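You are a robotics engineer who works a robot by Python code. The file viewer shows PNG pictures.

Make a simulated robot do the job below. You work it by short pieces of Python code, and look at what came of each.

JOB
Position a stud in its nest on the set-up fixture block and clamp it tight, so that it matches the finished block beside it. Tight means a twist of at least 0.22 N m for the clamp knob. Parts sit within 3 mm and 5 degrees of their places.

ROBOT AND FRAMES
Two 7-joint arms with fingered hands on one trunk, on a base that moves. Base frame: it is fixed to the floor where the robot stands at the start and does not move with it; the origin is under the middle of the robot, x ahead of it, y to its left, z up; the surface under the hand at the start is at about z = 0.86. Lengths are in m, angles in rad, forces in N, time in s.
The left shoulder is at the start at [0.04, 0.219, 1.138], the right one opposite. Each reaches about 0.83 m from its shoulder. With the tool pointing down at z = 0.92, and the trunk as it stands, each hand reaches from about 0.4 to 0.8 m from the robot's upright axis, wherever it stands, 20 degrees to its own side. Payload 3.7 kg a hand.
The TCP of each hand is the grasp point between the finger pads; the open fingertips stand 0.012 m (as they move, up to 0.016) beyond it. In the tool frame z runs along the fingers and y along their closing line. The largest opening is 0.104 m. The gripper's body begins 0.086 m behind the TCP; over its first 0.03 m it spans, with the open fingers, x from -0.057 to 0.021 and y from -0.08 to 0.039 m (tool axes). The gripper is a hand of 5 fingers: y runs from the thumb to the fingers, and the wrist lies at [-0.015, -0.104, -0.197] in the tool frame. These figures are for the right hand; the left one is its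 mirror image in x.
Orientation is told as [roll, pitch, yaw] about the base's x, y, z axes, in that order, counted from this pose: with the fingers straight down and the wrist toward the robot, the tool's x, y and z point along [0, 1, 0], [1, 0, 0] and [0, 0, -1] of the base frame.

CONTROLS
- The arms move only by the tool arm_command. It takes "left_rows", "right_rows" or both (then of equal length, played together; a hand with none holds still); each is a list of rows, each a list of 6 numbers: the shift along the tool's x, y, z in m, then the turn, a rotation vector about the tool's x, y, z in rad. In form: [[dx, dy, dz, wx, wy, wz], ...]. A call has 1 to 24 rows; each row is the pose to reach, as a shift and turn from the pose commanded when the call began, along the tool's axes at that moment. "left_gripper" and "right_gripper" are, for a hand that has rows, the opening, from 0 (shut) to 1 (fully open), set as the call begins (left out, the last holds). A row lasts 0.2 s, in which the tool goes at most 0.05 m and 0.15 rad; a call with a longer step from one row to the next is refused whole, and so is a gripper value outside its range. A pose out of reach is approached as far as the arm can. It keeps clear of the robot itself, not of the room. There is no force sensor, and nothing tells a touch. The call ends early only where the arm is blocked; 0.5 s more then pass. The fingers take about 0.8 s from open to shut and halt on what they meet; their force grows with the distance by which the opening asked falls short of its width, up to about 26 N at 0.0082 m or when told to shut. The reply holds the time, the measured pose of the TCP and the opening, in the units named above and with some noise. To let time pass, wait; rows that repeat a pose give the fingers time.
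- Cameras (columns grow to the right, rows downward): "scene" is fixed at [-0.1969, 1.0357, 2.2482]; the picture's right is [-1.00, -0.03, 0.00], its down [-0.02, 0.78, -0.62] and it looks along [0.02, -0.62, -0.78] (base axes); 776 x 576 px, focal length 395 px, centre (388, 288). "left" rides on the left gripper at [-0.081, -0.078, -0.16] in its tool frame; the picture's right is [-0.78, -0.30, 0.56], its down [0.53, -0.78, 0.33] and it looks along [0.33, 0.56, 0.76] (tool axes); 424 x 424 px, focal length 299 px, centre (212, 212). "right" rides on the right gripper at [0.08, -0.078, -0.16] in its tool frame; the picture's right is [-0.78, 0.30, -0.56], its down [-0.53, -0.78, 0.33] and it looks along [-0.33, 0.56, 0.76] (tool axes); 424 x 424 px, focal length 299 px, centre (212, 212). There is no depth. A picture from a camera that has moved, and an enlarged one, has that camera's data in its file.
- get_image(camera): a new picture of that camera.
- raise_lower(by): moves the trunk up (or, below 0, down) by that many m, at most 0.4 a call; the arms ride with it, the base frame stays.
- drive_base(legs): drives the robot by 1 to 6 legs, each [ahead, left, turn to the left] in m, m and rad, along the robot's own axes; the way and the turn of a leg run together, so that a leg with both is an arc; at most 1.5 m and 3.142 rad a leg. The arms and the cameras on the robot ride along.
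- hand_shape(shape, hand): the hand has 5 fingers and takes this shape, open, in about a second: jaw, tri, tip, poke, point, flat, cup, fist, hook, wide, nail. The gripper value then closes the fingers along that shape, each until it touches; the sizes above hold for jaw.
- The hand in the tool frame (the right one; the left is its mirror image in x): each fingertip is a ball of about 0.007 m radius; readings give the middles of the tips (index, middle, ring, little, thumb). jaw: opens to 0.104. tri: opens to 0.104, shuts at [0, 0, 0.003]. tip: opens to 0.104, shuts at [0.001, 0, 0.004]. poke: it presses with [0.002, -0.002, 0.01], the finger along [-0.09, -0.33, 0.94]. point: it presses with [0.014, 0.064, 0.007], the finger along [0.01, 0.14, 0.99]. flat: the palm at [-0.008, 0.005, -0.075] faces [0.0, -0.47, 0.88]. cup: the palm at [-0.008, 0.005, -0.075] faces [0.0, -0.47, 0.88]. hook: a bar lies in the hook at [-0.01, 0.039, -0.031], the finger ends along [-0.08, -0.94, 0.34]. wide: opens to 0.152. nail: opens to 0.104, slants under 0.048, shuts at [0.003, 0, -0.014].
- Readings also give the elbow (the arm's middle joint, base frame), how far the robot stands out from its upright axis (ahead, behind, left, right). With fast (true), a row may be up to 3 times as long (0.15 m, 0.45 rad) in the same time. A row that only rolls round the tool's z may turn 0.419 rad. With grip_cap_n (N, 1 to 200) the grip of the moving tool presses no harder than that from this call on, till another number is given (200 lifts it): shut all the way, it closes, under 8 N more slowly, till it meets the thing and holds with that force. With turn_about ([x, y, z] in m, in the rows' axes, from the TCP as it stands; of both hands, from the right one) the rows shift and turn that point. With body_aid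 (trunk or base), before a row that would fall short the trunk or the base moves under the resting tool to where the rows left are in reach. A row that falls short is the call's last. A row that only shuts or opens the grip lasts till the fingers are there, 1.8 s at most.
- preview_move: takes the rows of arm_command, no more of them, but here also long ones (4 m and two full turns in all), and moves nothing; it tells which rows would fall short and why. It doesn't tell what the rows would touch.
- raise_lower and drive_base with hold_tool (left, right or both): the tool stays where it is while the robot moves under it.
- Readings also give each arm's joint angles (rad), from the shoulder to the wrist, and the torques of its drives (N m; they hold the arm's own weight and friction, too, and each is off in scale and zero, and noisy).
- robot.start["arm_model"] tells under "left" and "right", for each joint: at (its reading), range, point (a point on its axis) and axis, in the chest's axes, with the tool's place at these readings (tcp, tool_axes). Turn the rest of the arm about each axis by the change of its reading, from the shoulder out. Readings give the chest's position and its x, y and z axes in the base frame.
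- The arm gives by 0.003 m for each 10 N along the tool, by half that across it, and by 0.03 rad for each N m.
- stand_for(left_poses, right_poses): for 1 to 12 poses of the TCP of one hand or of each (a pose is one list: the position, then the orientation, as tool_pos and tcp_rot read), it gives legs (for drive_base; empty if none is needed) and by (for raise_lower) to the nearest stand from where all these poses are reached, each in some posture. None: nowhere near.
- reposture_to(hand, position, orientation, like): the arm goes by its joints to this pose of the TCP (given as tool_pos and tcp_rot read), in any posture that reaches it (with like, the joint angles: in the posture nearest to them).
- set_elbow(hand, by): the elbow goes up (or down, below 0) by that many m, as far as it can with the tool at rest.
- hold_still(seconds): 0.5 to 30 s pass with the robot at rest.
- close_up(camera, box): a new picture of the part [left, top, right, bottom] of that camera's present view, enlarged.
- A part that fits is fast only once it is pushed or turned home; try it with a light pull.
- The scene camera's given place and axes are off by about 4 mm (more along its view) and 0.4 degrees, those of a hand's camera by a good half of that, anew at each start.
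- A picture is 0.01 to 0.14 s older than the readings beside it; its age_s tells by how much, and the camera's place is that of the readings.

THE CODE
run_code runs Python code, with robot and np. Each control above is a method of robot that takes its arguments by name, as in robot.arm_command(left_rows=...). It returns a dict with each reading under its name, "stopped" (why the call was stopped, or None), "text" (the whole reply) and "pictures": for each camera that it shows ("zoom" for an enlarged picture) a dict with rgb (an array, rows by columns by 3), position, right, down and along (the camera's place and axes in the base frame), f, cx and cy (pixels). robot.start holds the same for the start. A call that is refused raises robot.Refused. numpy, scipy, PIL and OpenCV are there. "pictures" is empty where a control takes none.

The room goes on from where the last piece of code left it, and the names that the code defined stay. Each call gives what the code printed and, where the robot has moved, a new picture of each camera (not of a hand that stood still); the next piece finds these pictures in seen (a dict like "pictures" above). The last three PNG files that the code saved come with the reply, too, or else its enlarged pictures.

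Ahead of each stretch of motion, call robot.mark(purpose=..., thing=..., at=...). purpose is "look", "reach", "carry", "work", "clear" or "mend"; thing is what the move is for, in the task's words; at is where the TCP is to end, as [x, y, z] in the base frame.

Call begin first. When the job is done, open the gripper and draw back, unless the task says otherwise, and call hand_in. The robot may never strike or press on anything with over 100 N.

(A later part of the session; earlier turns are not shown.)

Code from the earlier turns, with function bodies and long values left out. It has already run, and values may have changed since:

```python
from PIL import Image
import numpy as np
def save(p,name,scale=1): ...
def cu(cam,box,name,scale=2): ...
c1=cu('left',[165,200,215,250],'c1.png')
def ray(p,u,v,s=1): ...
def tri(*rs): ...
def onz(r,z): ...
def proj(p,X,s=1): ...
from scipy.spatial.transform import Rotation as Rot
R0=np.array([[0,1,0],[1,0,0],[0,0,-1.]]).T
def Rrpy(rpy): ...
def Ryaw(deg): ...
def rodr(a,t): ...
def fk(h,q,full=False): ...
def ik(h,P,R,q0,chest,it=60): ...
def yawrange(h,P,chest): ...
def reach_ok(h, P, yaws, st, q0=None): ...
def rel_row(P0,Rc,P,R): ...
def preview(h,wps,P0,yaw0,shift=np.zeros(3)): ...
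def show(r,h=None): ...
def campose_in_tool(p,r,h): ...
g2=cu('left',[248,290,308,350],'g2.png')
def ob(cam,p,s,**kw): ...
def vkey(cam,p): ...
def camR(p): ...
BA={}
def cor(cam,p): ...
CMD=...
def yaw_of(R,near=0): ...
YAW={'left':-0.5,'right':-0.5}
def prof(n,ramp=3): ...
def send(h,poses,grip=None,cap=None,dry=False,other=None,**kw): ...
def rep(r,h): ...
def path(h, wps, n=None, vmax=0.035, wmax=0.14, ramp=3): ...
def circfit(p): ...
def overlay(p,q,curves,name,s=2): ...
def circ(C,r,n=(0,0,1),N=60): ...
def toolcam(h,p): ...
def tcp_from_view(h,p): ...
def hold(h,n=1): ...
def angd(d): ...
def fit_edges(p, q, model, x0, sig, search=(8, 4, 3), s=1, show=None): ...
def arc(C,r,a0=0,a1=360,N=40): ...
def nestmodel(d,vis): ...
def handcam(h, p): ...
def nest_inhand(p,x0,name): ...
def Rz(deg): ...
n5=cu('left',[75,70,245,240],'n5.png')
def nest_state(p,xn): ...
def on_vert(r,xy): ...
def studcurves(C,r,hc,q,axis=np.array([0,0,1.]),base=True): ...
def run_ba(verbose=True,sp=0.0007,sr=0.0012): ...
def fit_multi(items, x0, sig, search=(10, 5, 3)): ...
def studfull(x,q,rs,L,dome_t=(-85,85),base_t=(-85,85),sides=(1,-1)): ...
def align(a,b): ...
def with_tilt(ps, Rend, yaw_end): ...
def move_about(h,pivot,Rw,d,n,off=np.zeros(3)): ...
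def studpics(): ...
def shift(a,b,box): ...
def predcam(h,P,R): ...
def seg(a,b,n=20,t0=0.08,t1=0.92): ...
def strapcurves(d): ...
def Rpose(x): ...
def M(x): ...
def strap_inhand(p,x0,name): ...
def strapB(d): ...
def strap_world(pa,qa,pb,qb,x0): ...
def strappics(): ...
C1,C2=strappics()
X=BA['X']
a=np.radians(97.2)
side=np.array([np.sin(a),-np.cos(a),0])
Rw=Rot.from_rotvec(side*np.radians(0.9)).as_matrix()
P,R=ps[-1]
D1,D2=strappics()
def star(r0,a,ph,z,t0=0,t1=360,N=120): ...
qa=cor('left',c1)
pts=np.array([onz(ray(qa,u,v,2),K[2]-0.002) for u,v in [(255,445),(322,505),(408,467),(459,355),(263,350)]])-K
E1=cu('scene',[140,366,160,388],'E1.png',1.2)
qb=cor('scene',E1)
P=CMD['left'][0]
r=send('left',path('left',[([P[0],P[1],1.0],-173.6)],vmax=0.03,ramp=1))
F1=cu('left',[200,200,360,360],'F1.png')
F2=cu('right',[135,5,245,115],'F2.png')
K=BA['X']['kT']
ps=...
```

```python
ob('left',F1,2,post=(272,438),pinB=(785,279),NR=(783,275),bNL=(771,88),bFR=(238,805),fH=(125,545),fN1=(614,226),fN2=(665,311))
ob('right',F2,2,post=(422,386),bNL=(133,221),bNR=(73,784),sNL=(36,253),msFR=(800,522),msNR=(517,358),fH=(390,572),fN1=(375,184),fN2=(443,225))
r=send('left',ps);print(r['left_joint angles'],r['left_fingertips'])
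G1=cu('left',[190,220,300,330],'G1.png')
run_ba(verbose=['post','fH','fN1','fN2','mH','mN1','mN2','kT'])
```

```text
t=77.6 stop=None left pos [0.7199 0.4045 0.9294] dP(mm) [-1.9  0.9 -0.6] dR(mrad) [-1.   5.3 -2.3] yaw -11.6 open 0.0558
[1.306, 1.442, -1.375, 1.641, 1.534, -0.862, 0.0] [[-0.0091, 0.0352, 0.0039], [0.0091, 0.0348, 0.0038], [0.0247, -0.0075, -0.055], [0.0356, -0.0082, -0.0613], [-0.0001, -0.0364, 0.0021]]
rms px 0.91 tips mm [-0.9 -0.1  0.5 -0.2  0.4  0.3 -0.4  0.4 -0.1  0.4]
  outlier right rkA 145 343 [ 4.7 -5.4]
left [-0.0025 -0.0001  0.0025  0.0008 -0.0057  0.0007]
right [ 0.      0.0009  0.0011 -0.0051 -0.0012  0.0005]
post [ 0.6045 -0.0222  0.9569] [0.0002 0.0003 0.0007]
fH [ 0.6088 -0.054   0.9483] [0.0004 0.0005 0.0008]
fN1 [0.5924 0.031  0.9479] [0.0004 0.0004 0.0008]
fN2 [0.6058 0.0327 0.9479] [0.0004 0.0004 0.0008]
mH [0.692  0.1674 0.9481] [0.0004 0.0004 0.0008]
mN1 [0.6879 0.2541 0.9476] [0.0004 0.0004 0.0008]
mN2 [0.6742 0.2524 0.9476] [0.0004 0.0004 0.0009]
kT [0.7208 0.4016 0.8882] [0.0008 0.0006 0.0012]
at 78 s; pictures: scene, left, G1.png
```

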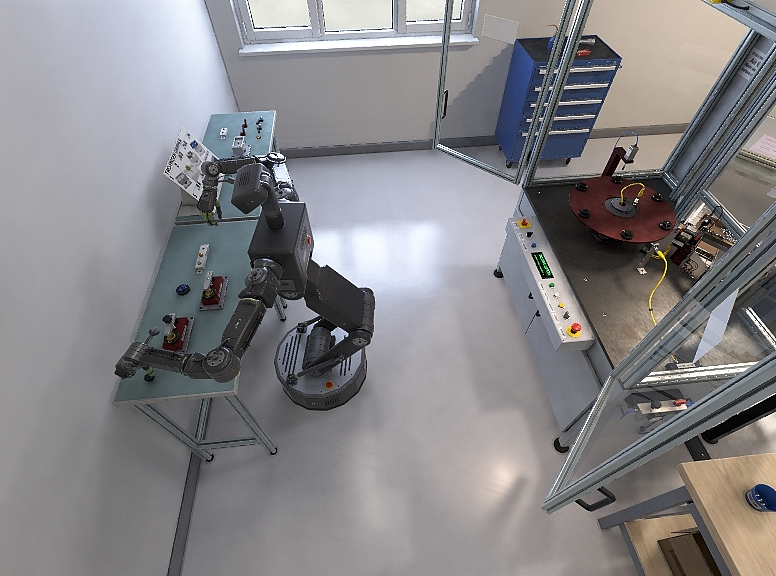

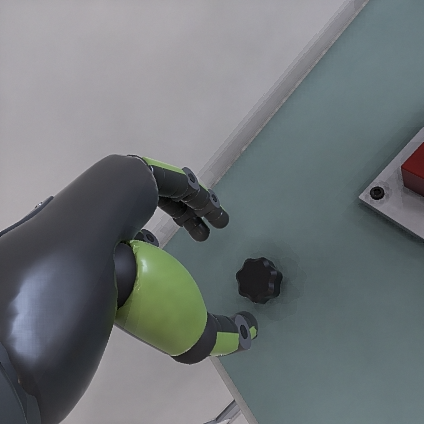

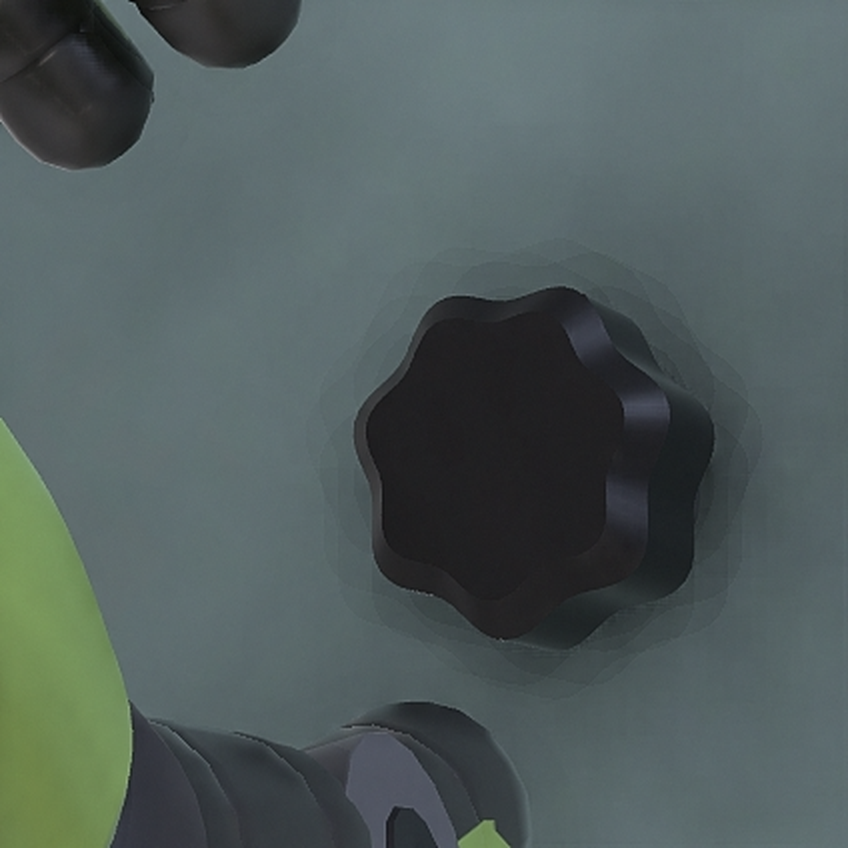

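```python
G2=cu('left',[344,140,424,220],'G2.png')
qa=cor('left',G1);K=BA['X']['kT']
def azim(q,C): return angd(q['position']-C)
def knobcurves(d,ph,az,top=True):
    r0,a,rt,h1,h2=d
    out=[star(r0,a,ph,-h1,az+100,az+260,70),star(r0,a,ph,-h2,az-65,az+65,60)]
    if top: out+=[star(rt,a*rt/r0,ph,0,az-60,az+60,50),star(r0,a,ph,-h1,az-50,az+30,40)]
    return out
c=onz(ray(qa,495,452,2),K[2]);print(c);az=azim(qa,c)
def M(x): return [k+[x[0],x[1],K[2]] for k in knobcurves(x[3:],x[2],az)]
xs=fit_edges(G1,qa,M,[c[0],c[1],np.radians(40),0.0162,0.001,0.0135,0.002,0.014],[.002,.002,.1,.001,.0005,.001,.001,.003],search=(10,6,3),show='G1.png');print(xs,np.degrees(xs[2]));KD=xs[3:]
# hub, from the side view of the master
qb=cor('left',n5);Km=BA['X']['mK'];azm=azim(qb,Km)
overlay(n5,qb,[(k+Km,'red') for k in knobcurves(KD,np.radians(32.4),azm)]+[(arc([Km[0],Km[1],0.948],0.009,azm-90,azm+90),'yellow')],'G3.png')
print(proj(cor('left',G2),BA['X']['msFL'],2),proj(cor('left',G2),BA['X']['mFL'],2))
```

```text
[0.7217 0.4027 0.8882]
edge fit med px 0.05 n 217
[0.7221 0.4028 0.7114 0.0161 0.0011 0.013  0.0029 0.014 ] 40.761663537637766
[371.7464 547.8966] [632.0418 276.5066]
at 78 s; pictures: G2.png, G1.png, G3.png
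```

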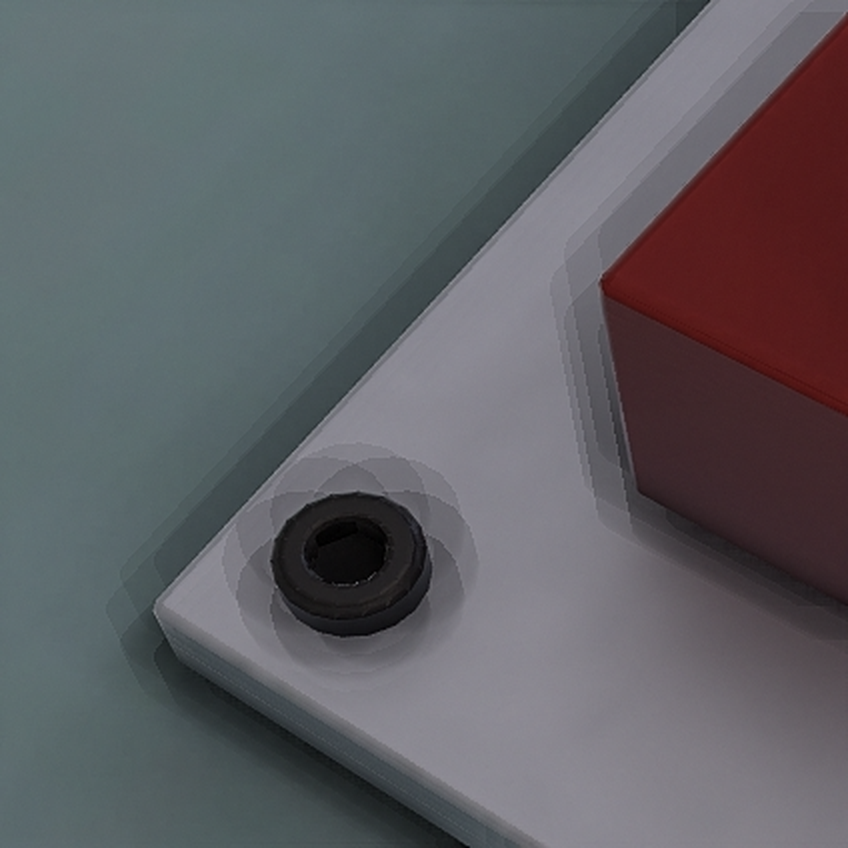

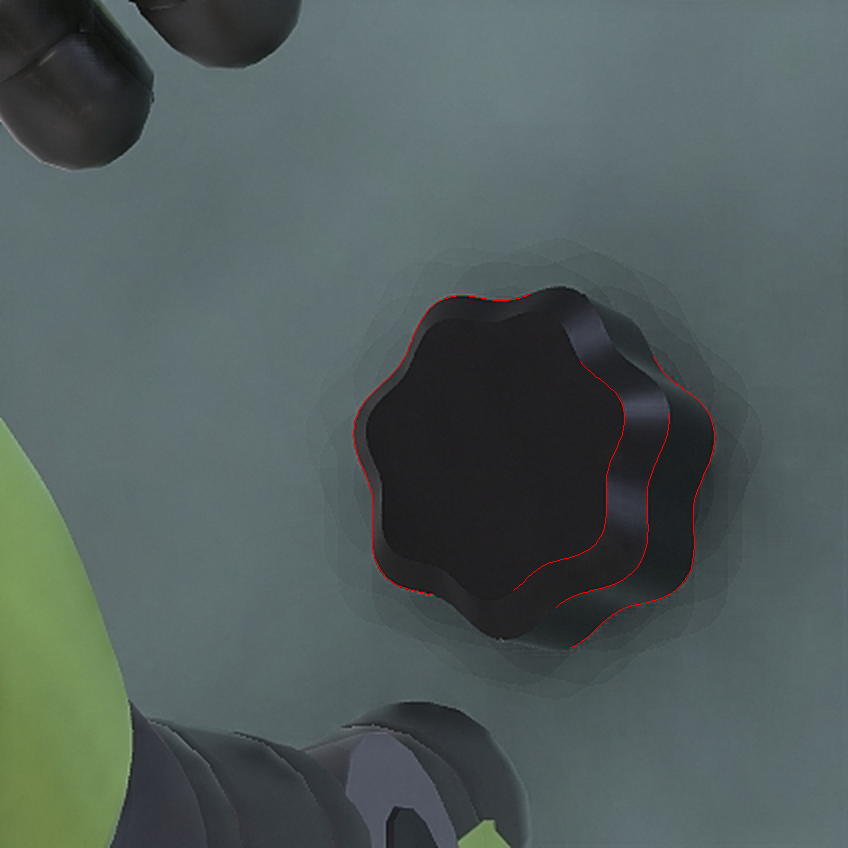

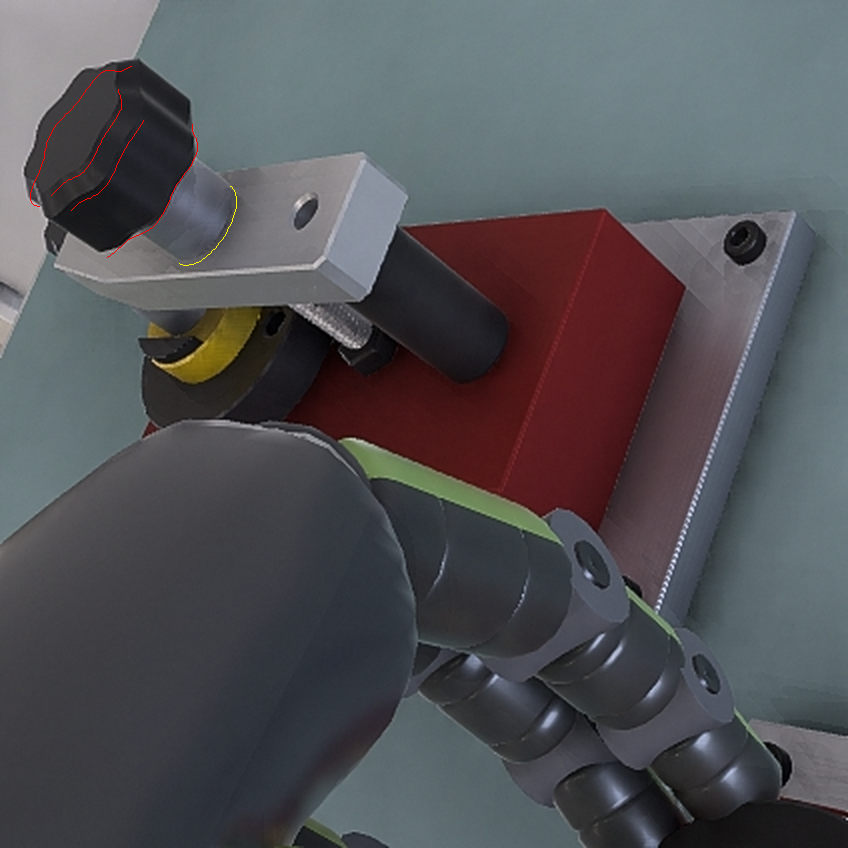

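```python
u=proj(qa,[xs[0],xs[1],K[2]],2);ob('left',G1,2,kT=tuple(u));ob('left',G2,2,msFL=(347,550),mFL=(604,284))
run_ba(verbose=['kT','mK'])
def knob_inhand(p,x0,name,sig=(.002,.002,.003,.02,.02,.15),search=(12,6,3)):
    q=handcam('left',p);az=azim(q,np.zeros(3))
    def M(x):
        R=Rot.from_euler('xy',[x[3],x[4]]).as_matrix();return [k@R.T+x[:3] for k in knobcurves(KD,x[5],az)]
    return fit_edges(p,q,M,x0,list(sig),search=search,show=name)
K=BA['X']['kT'];Pv,Rv=tcp_from_view('left',G1);off=Pv-CMD['left'][0];print('off',off,yaw_of(Rv))
yaw=-11.5+(np.degrees(xs[2])-360/7-yaw_of(Rv));print(yaw)
tgt=np.r_[K[:2],0.8895-0.005]+Rz(yaw)@[0.0008,0,0]-off
r=send('left',path('left',[(tgt,yaw)],n=4))
H1=cu('left',[160,205,280,325],'H1.png')
xk=knob_inhand(H1,[-0.0008,0,0.005,0,0,0],'H1.png');print(xk,np.degrees(xk[3:]))
```

```text
rms px 0.92 tips mm [-0.9 -0.1  0.4 -0.3  0.4  0.3 -0.5  0.5 -0.2  0.4]
  outlier right rkA 145 343 [ 4.7 -5.4]
left [-0.0024 -0.0001  0.0023  0.0009 -0.006   0.0009]
right [ 0.      0.0009  0.001  -0.005  -0.0011  0.0006]
kT [0.7213 0.402  0.8882] [0.0006 0.0005 0.0012]
mK [0.6874 0.1989 0.9775] [0.0004 0.0003 0.0009]
off [ 0.0001  0.0003 -0.0012] -11.758642081517989
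-10.408265809415676
t=78.8 stop=None left pos [0.7198 0.401  0.885 ] dP(mm) [-2.2 -0.6 -0.7] dR(mrad) [-3.   5.6 -5.3] yaw -10.7 open 0.0558
edge fit med px 0.26 n 220
[ 0.      0.0025  0.0039 -0.0093 -0.0018  0.0024] [-0.5321 -0.1041  0.1399]
at 79 s; pictures: scene, left, H1.png
```

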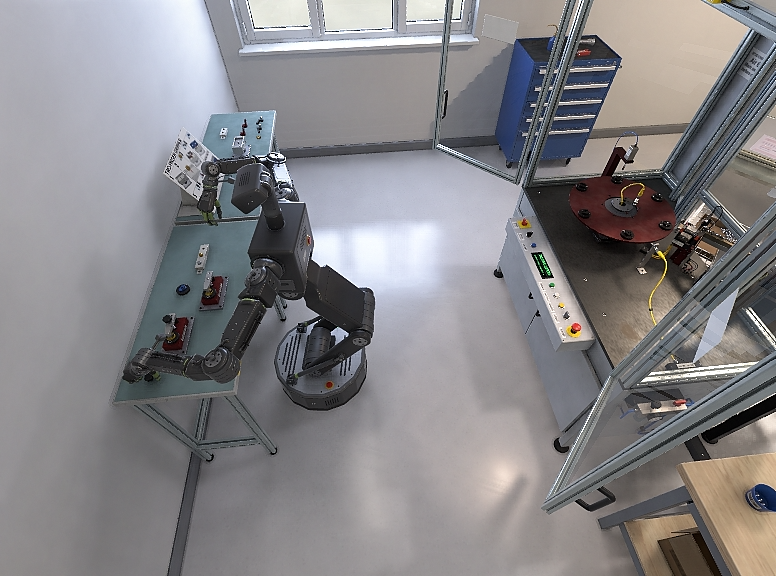

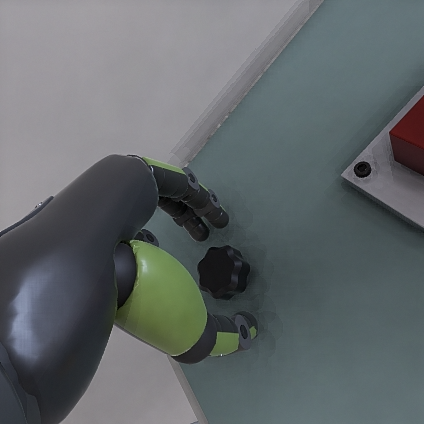

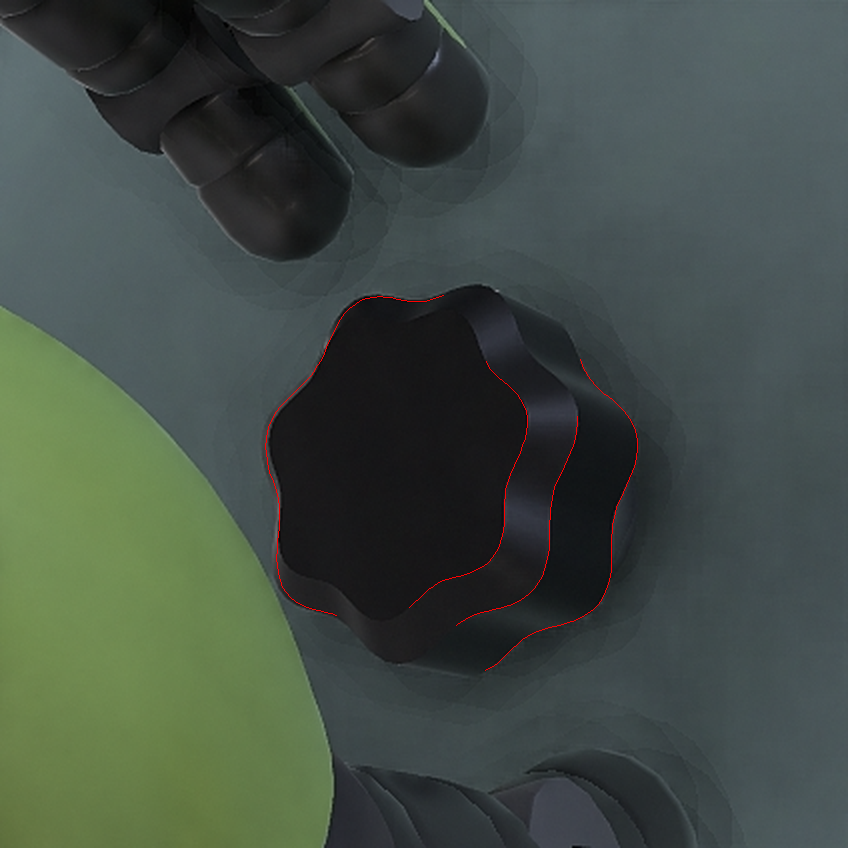

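```python
P,R=CMD['left'];Pn=P+Rz(YAW['left'])@[0.0003,0.002,-0.0003]
r=send('left',[(Pn,R),(Pn,R),(Pn,R),(Pn,R),(Pn,R),(Pn,R)],grip=0,cap=14);print(r['left_fingertips'])
H2=cu('left',[160,205,280,325],'H2.png')
xk=knob_inhand(H2,[-0.0008,0,0.0045,0,0,0],'H2.png');print(xk,np.degrees(xk[3:]))
```

```text
t=80.5 stop=None left pos [0.7211 0.4021 0.884 ] dP(mm) [-1.6 -1.4 -1.4] dR(mrad) [-3.   5.6 -5.3] yaw -10.7 open 0.0289
[[-0.0089, 0.0186, 0.0045], [0.0091, 0.0192, 0.0026], [0.0245, -0.0071, -0.0572], [0.0365, -0.0078, -0.0644], [-0.0006, -0.0226, 0.0019]]
edge fit med px 0.26 n 217
[-0.0001 -0.0003  0.0054  0.0083  0.0007  0.0007] [0.478  0.0391 0.04  ]
at 80 s; pictures: scene, left, H2.png
```

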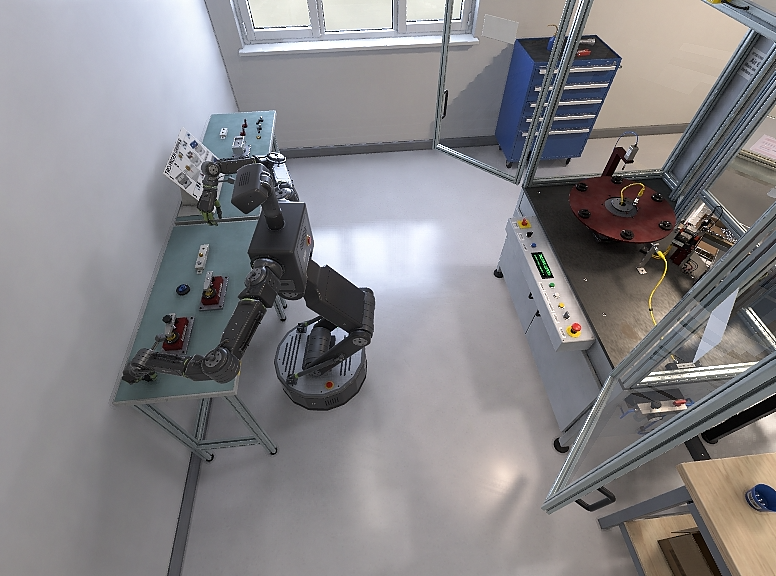

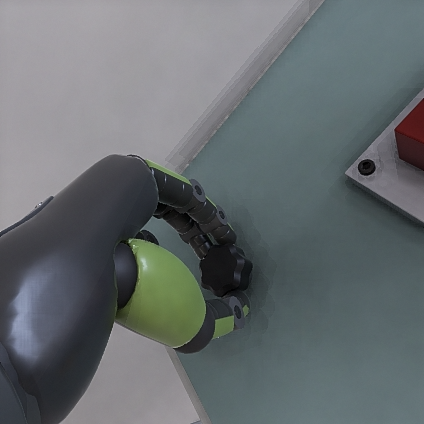

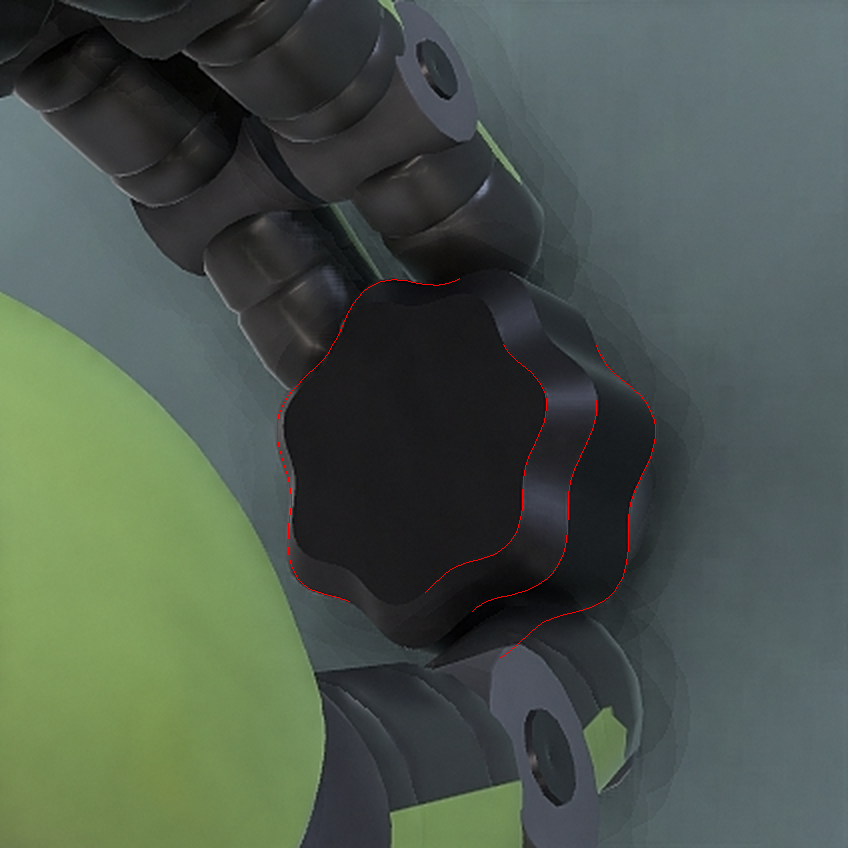

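```python
robot.mark(purpose='carry',thing='clamp knob',at=[0.6045,-0.0222,0.980])
X=BA['X'];P=CMD['left'][0]
Pt=np.r_[X['post'][:2],0.988]-np.array([-0.001,-0.002,0.001])
ps=path('left',[([P[0],P[1],0.96],YAW['left']),([0.71,0.36,1.06],-5),([0.625,0.03,1.06],48),([Pt[0],Pt[1],1.03],55),(Pt,55)],vmax=0.04)
print(len(ps),[p.round(3).tolist() for p,_ in ps])
pv=send('left',ps,dry=True)
if 'every row' in pv['text'] and len(ps)<=24:
    r=send('left',ps);print(r['left_joint angles'],r['left_fingertips'])
    I1=cu('left',[170,215,310,355],'I1.png');I2=cu('right',[135,0,245,110],'I2.png');I3=cu('scene',[190,262,230,308],'I3.png',1.5)
```

```text
19 [[0.723, 0.403, 0.895], [0.723, 0.403, 0.914], [0.722, 0.402, 0.942], [0.72, 0.394, 0.979], [0.716, 0.38, 1.014], [0.708, 0.353, 1.037], [0.699, 0.318, 1.049], [0.69, 0.282, 1.056], [0.681, 0.246, 1.059], [0.671, 0.21, 1.06], [0.662, 0.173, 1.06], [0.652, 0.137, 1.06], [0.643, 0.1, 1.058], [0.633, 0.064, 1.056], [0.623, 0.028, 1.052], [0.611, -0.005, 1.038], [0.606, -0.019, 1.015], [0.606, -0.02, 0.996], [0.606, -0.02, 0.987]]
every row is in reach
left fingertips at the last pose, as now bent (base frame): [[0.623, -0.011, 0.984], [0.608, -0.001, 0.985], [0.58, -0.013, 1.045], [0.57, -0.007, 1.052], [0.592, -0.041, 0.986]]
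t=85.4 stop=None left pos [ 0.6039 -0.0214  0.9882] dP(mm) [-1.6 -1.2  1.2] dR(mrad) [-0.2  1.4 -3.9] yaw 54.8 open 0.0265
[2.073, 0.075, -1.93, 1.969, 1.679, -1.702, 2.723] [[-0.0089, 0.0186, 0.0045], [0.0077, 0.0184, 0.0041], [0.0254, -0.0047, -0.0651], [0.037, -0.0046, -0.0715], [0.0003, -0.0217, 0.003]]
at 85 s; pictures: scene, left, I1.png, I2.png, I3.png
```

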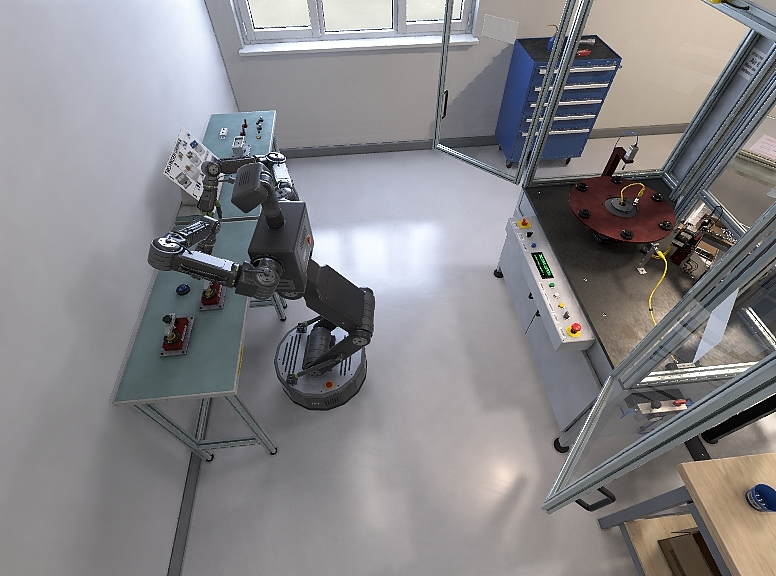

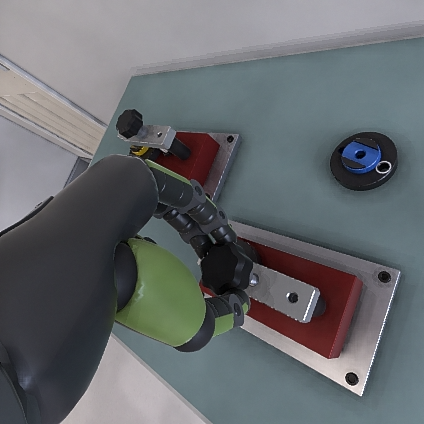

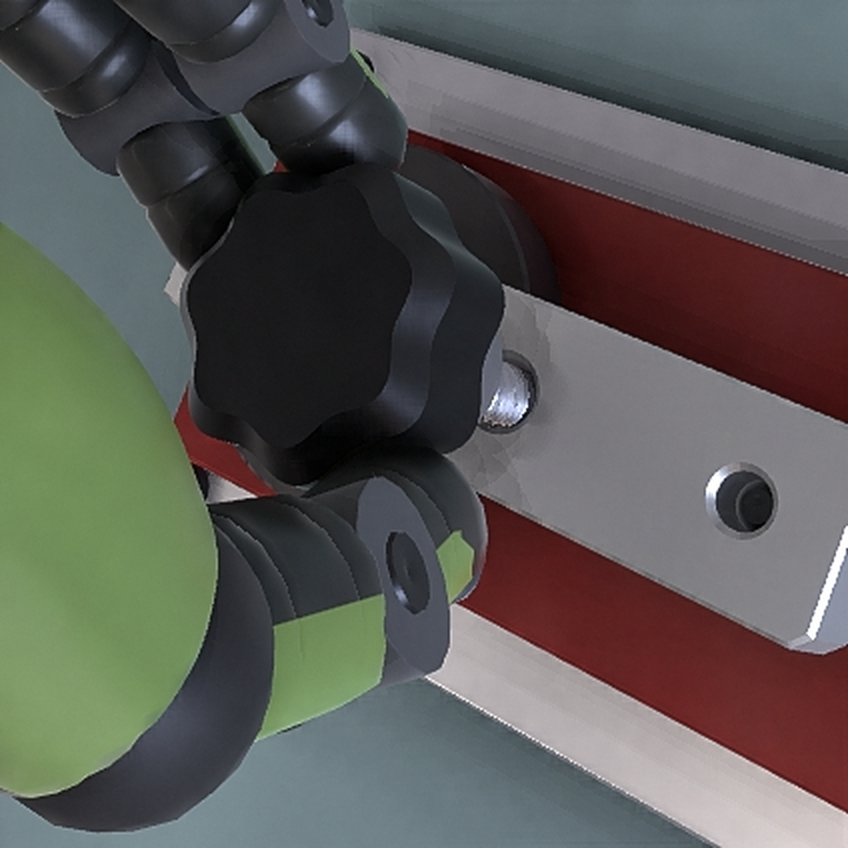

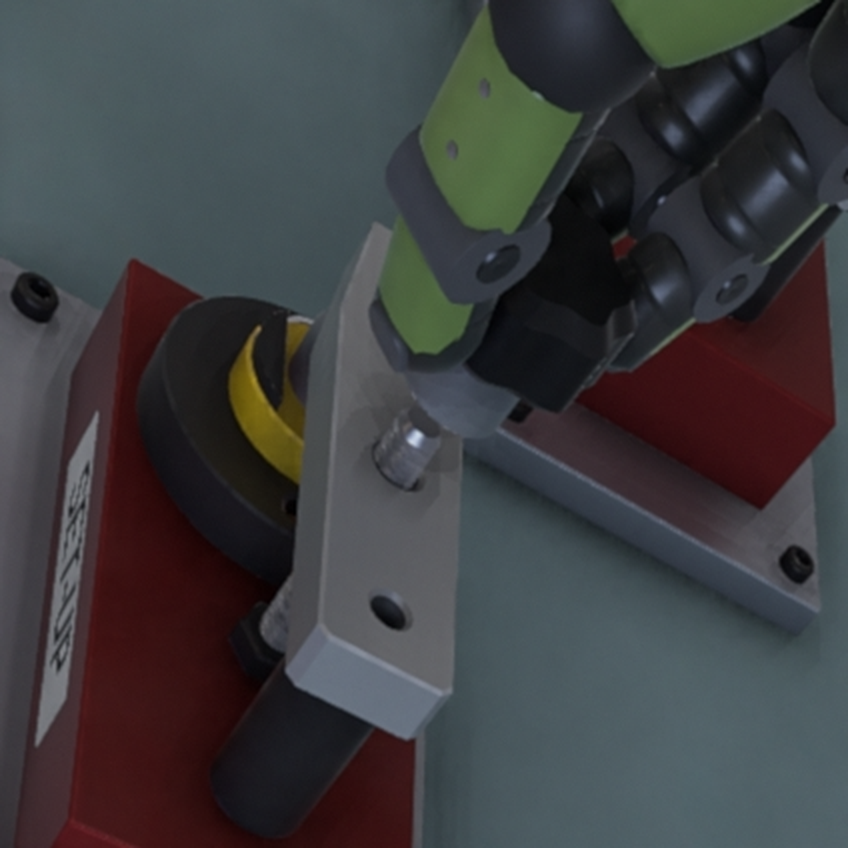

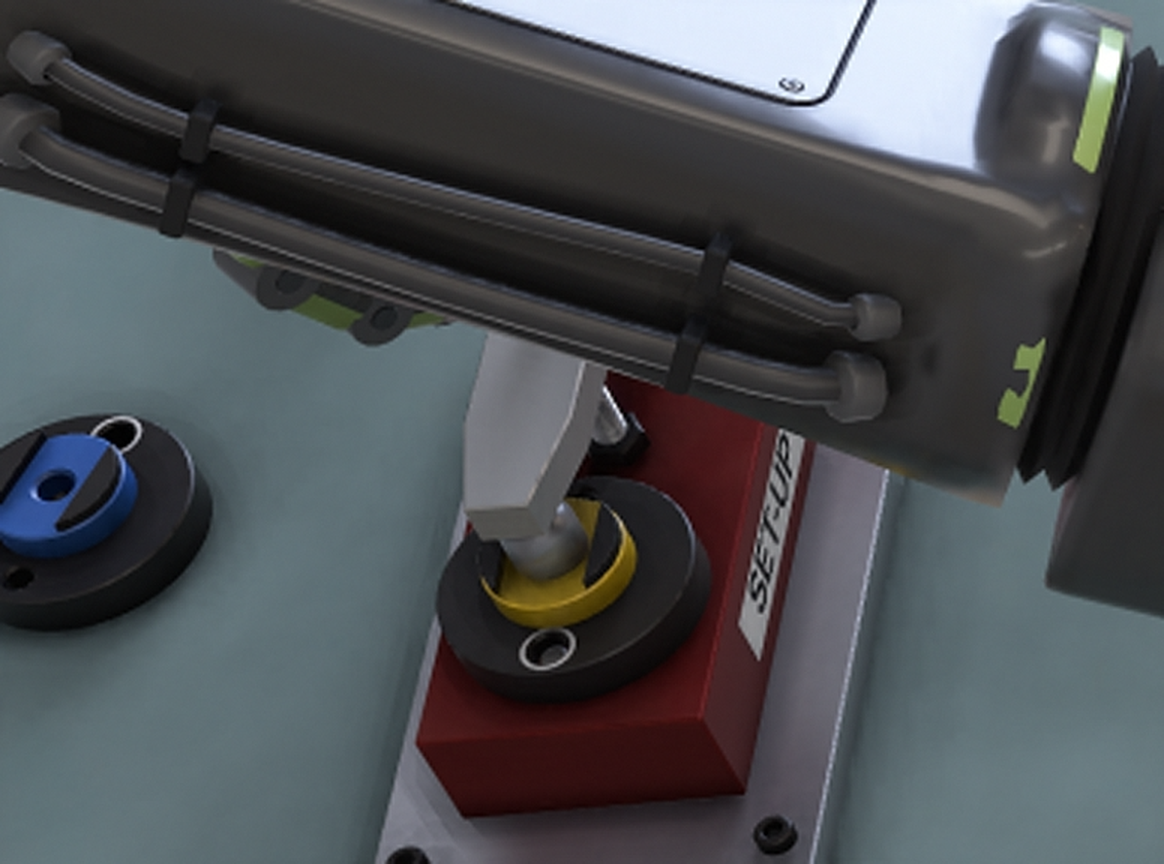

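```python
I4=cu('left',[270,250,424,404],'I4.png')
q=cor('left',I4);print([(n,proj(q,BA['X'][n],2).round()) for n in ('fH','bFR','bNR','sNR','pNR')])
I5=cu('right',[175,20,235,80],'I5.png')
im=np.clip((I5['rgb']/255.)**0.55*255,0,255).astype(np.uint8);Image.fromarray(im).resize((848,848),Image.LANCZOS).save('I5.png')
```

```text
[('fH', array([130., 264.])), ('bFR', array([478., 149.])), ('bNR', array([330., 603.])), ('sNR', array([453., 715.])), ('pNR', array([510., 810.]))]
at 85 s; pictures: I4.png, I5.png
```

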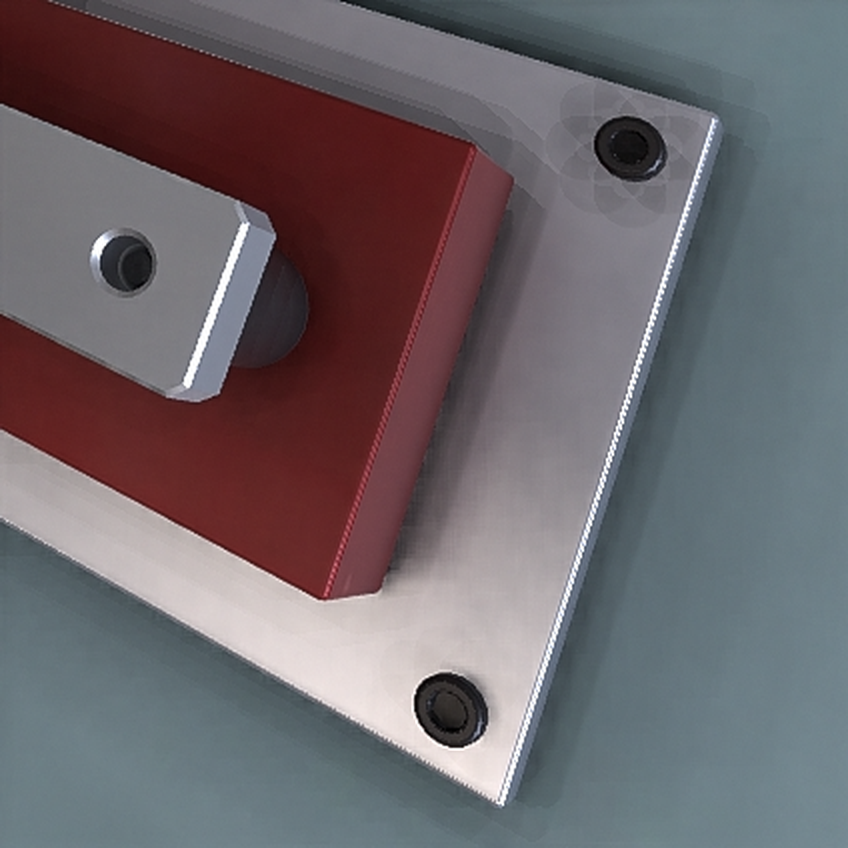

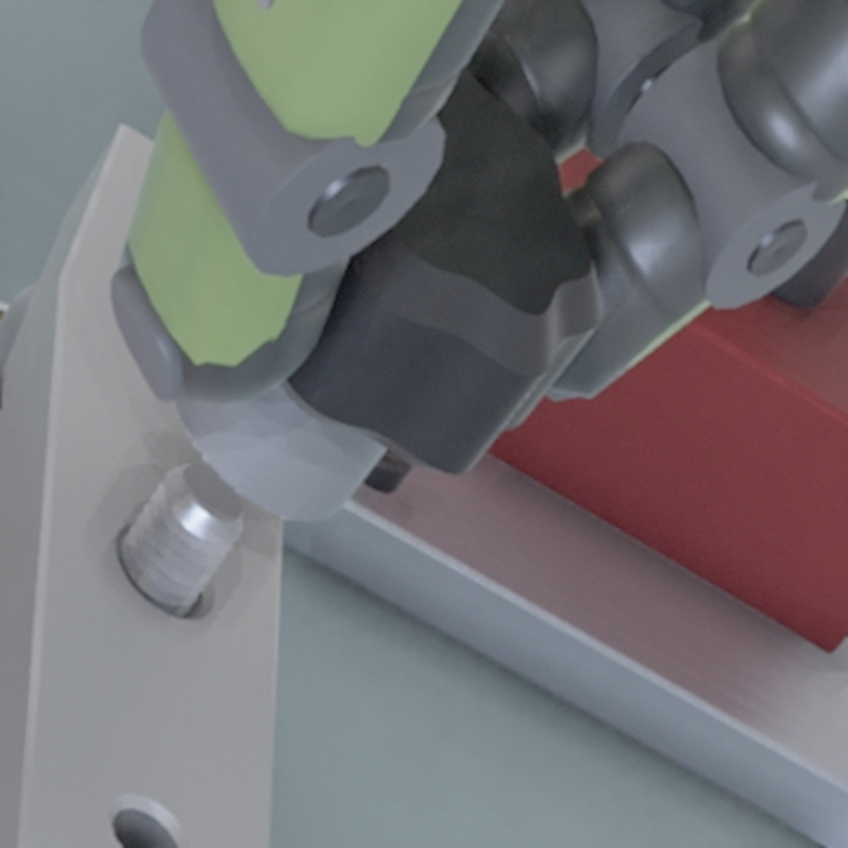

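```python
ob('left',I4,2,fH=(124,262),bFR=(474,145),bNR=(324,599),sNR=(449,708),pNR=(503,805))
ob('right',I2,2,fH=(390,610),bNL=(133,260),sNL=(36,292),bNR=(71,822),msFR=(799,561),fN1=(375,223))
ob('right',I5,2,post=(212,488))
run_ba(verbose=['post','fH'])
X=BA['X']
xk=knob_inhand(I1,xk,None,sig=(.002,.002,.003,.06,.06,.15));print('in hand',xk,np.degrees(xk[3:]))
Pv,Rv=tcp_from_view('left',I1);RH=Rv@R0.T;print('tcp',Pv,Pv-CMD['left'][0])
qa,qb=cor('left',I1),cor('right',I5)
K0=Pv+RH@xk[:3];aza,azb=azim(qa,K0),azim(qb,K0);print(aza,azb)
def Rxy(x): return Rot.from_euler('xy',[x[3],x[4]]).as_matrix()
def mA(x): return [k@Rxy(x).T+x[:3] for k in [star(KD[0],KD[1],x[5],-KD[3],aza+135,aza+240,50),star(KD[0],KD[1],x[5],-KD[4],aza-25,aza+65,50),star(KD[2],KD[1]*KD[2]/KD[0],x[5],0,aza-70,aza+70,60),star(KD[0],KD[1],x[5],-KD[3],aza-50,aza+30,40),arc([0,0,-x[7]],x[6],aza-15,aza+15,8)]]
def mB(x):
    e2=np.array([-np.sin(np.radians(azb)),np.cos(np.radians(azb)),0])
    return [k@Rxy(x).T+x[:3] for k in [star(KD[0],KD[1],x[5],-KD[4],azb+0,azb+75,40),star(KD[0],KD[1],x[5],-KD[3],azb+5,azb+75,30),star(KD[2],KD[1]*KD[2]/KD[0],x[5],0,azb+5,azb+90,30),arc([0,0,-x[7]],x[6],azb-65,azb+80,40),e2*x[6]+np.outer(np.linspace(-0.028,-0.022,8),[0,0,1])]]
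tl=Rot.from_matrix(RH@Rxy(xk)@Rz(-yaw_of(Rv,55))).as_euler('xyz')
xw=fit_multi([(I1,qa,mA,'I1.png'),(I5,qb,mB,'I5.png')],np.r_[K0,tl[:2],xk[5]+np.radians(yaw_of(Rv,55)),0.0083,0.0295],[.002]*3+[.05,.05,.1,.0007,.001],search=(12,7,4,3));print(xw,np.degrees(xw[3:6]))
ax=Rxy(xw)[:,2];hub=xw[:3]-xw[7]*ax;print('axis',ax,'hub-post',hub-X['post'])
```

```text
rms px 0.94 tips mm [-0.9 -0.1  0.5 -0.2  0.4  0.3 -0.4  0.5 -0.2  0.3]
  outlier right rkA 145 343 [ 4.7 -5.3]
left [-0.0025 -0.0002  0.0022  0.0005 -0.0058  0.0009]
right [-0.0001  0.0009  0.001  -0.0047 -0.0007  0.0007]
post [ 0.6046 -0.0222  0.9572] [0.0002 0.0003 0.0007]
fH [ 0.6087 -0.0541  0.9483] [0.0003 0.0004 0.0008]
edge fit med px 0.21 n 214
in hand [ 0.0004 -0.0011  0.0057  0.0143  0.0074  0.002 ] [0.8199 0.425  0.1136]
tcp [ 0.6045 -0.0202  0.9866] [-0.0011 -0.     -0.0004]
-79.48378030093214 -103.8500736802466
[ 0.6058 -0.0212  0.9935 -0.0005  0.0203  0.9594  0.0094  0.0292] [-0.0271  1.161  54.9673]
axis [0.0203 0.0005 0.9998] hub-post [0.0006 0.0009 0.0071]
at 85 s; pictures: I1.png, I5.png
```

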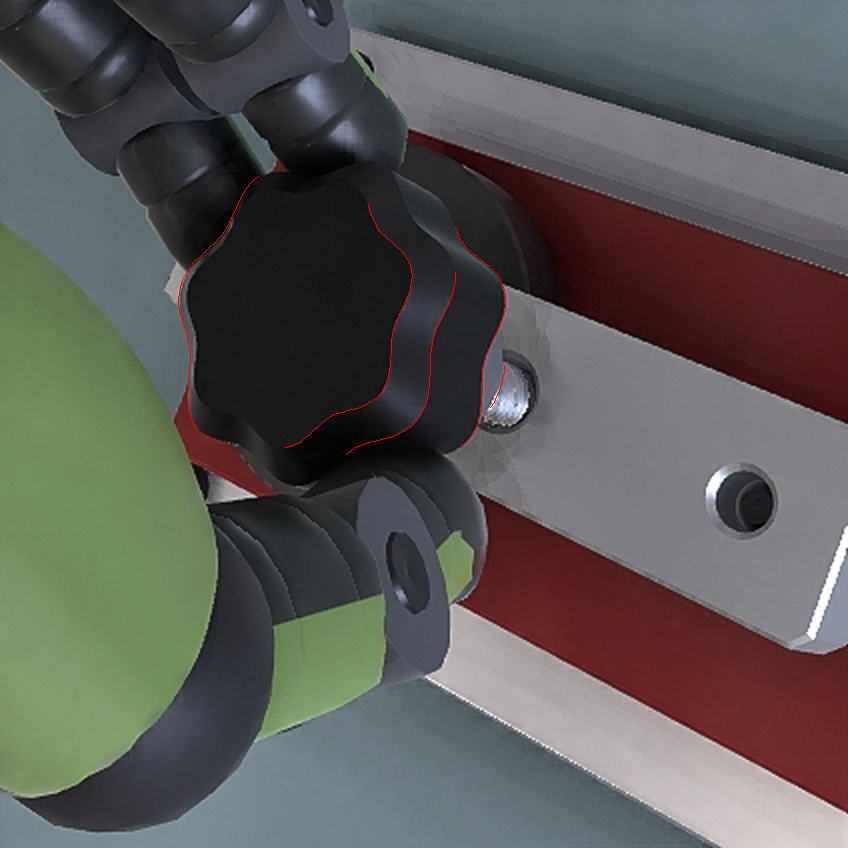

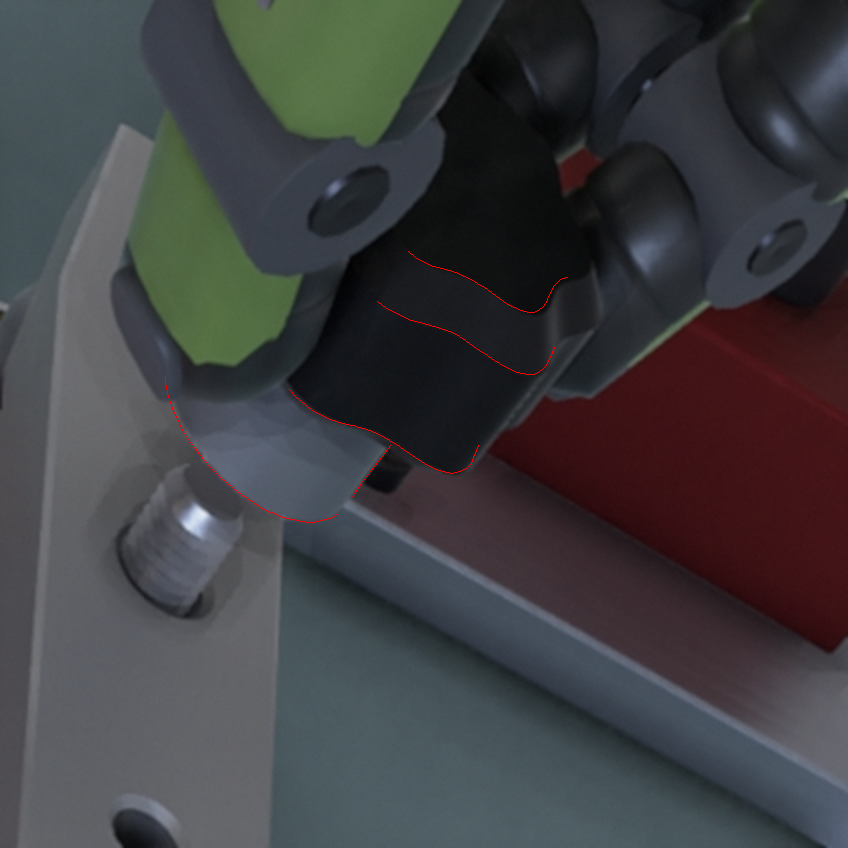

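```python
Rw=Rot.from_rotvec([0,-0.015,0]).as_matrix()
ps=move_about('left',hub,Rw,[-0.0005,-0.0012,-0.003],2,Pv-CMD['left'][0])
P,R=ps[-1];ps+=[(P+[0,0,-z],R) for z in (0.002,0.004,0.006)]
r=send('left',ps);print(r['left_joint torques'],r['left_fingertips'])
def gam(p,name,g=0.6):
    im=np.clip((p['rgb']/255.)**g*255,0,255).astype(np.uint8);Image.fromarray(im).resize((848,848),Image.LANCZOS).save(name)
def knobpics():
    a=cu('left',[170,215,310,355],'J1.png');b=cu('right',[165,20,235,90],'J2.png');gam(a,'J1.png',0.7);gam(b,'J2.png');return a,b
J1,J2=knobpics()
xk2=knob_inhand(J1,xk,None,sig=(.002,.002,.003,.06,.06,.15));print('in hand',xk2,np.degrees(xk2[3:]))
```

```text
t=86.7 stop=None left pos [ 0.6033 -0.0219  0.9802] dP(mm) [-1.4 -0.5  2.2] dR(mrad) [ 3.9  4.9 -1.9] yaw 54.9 open 0.0265
[13.64, 3.27, 3.63, -1.13, -0.45, -0.57, 0.03] [[-0.0089, 0.0186, 0.0045], [0.0077, 0.0184, 0.0041], [0.0254, -0.0047, -0.0651], [0.037, -0.0046, -0.0715], [0.0003, -0.0217, 0.003]]
edge fit med px 0.2 n 214
in hand [ 0.0004 -0.0012  0.0059  0.0149  0.0086  0.0031] [0.8534 0.4923 0.1789]
at 87 s; pictures: scene, left, J1.png, J2.png
```

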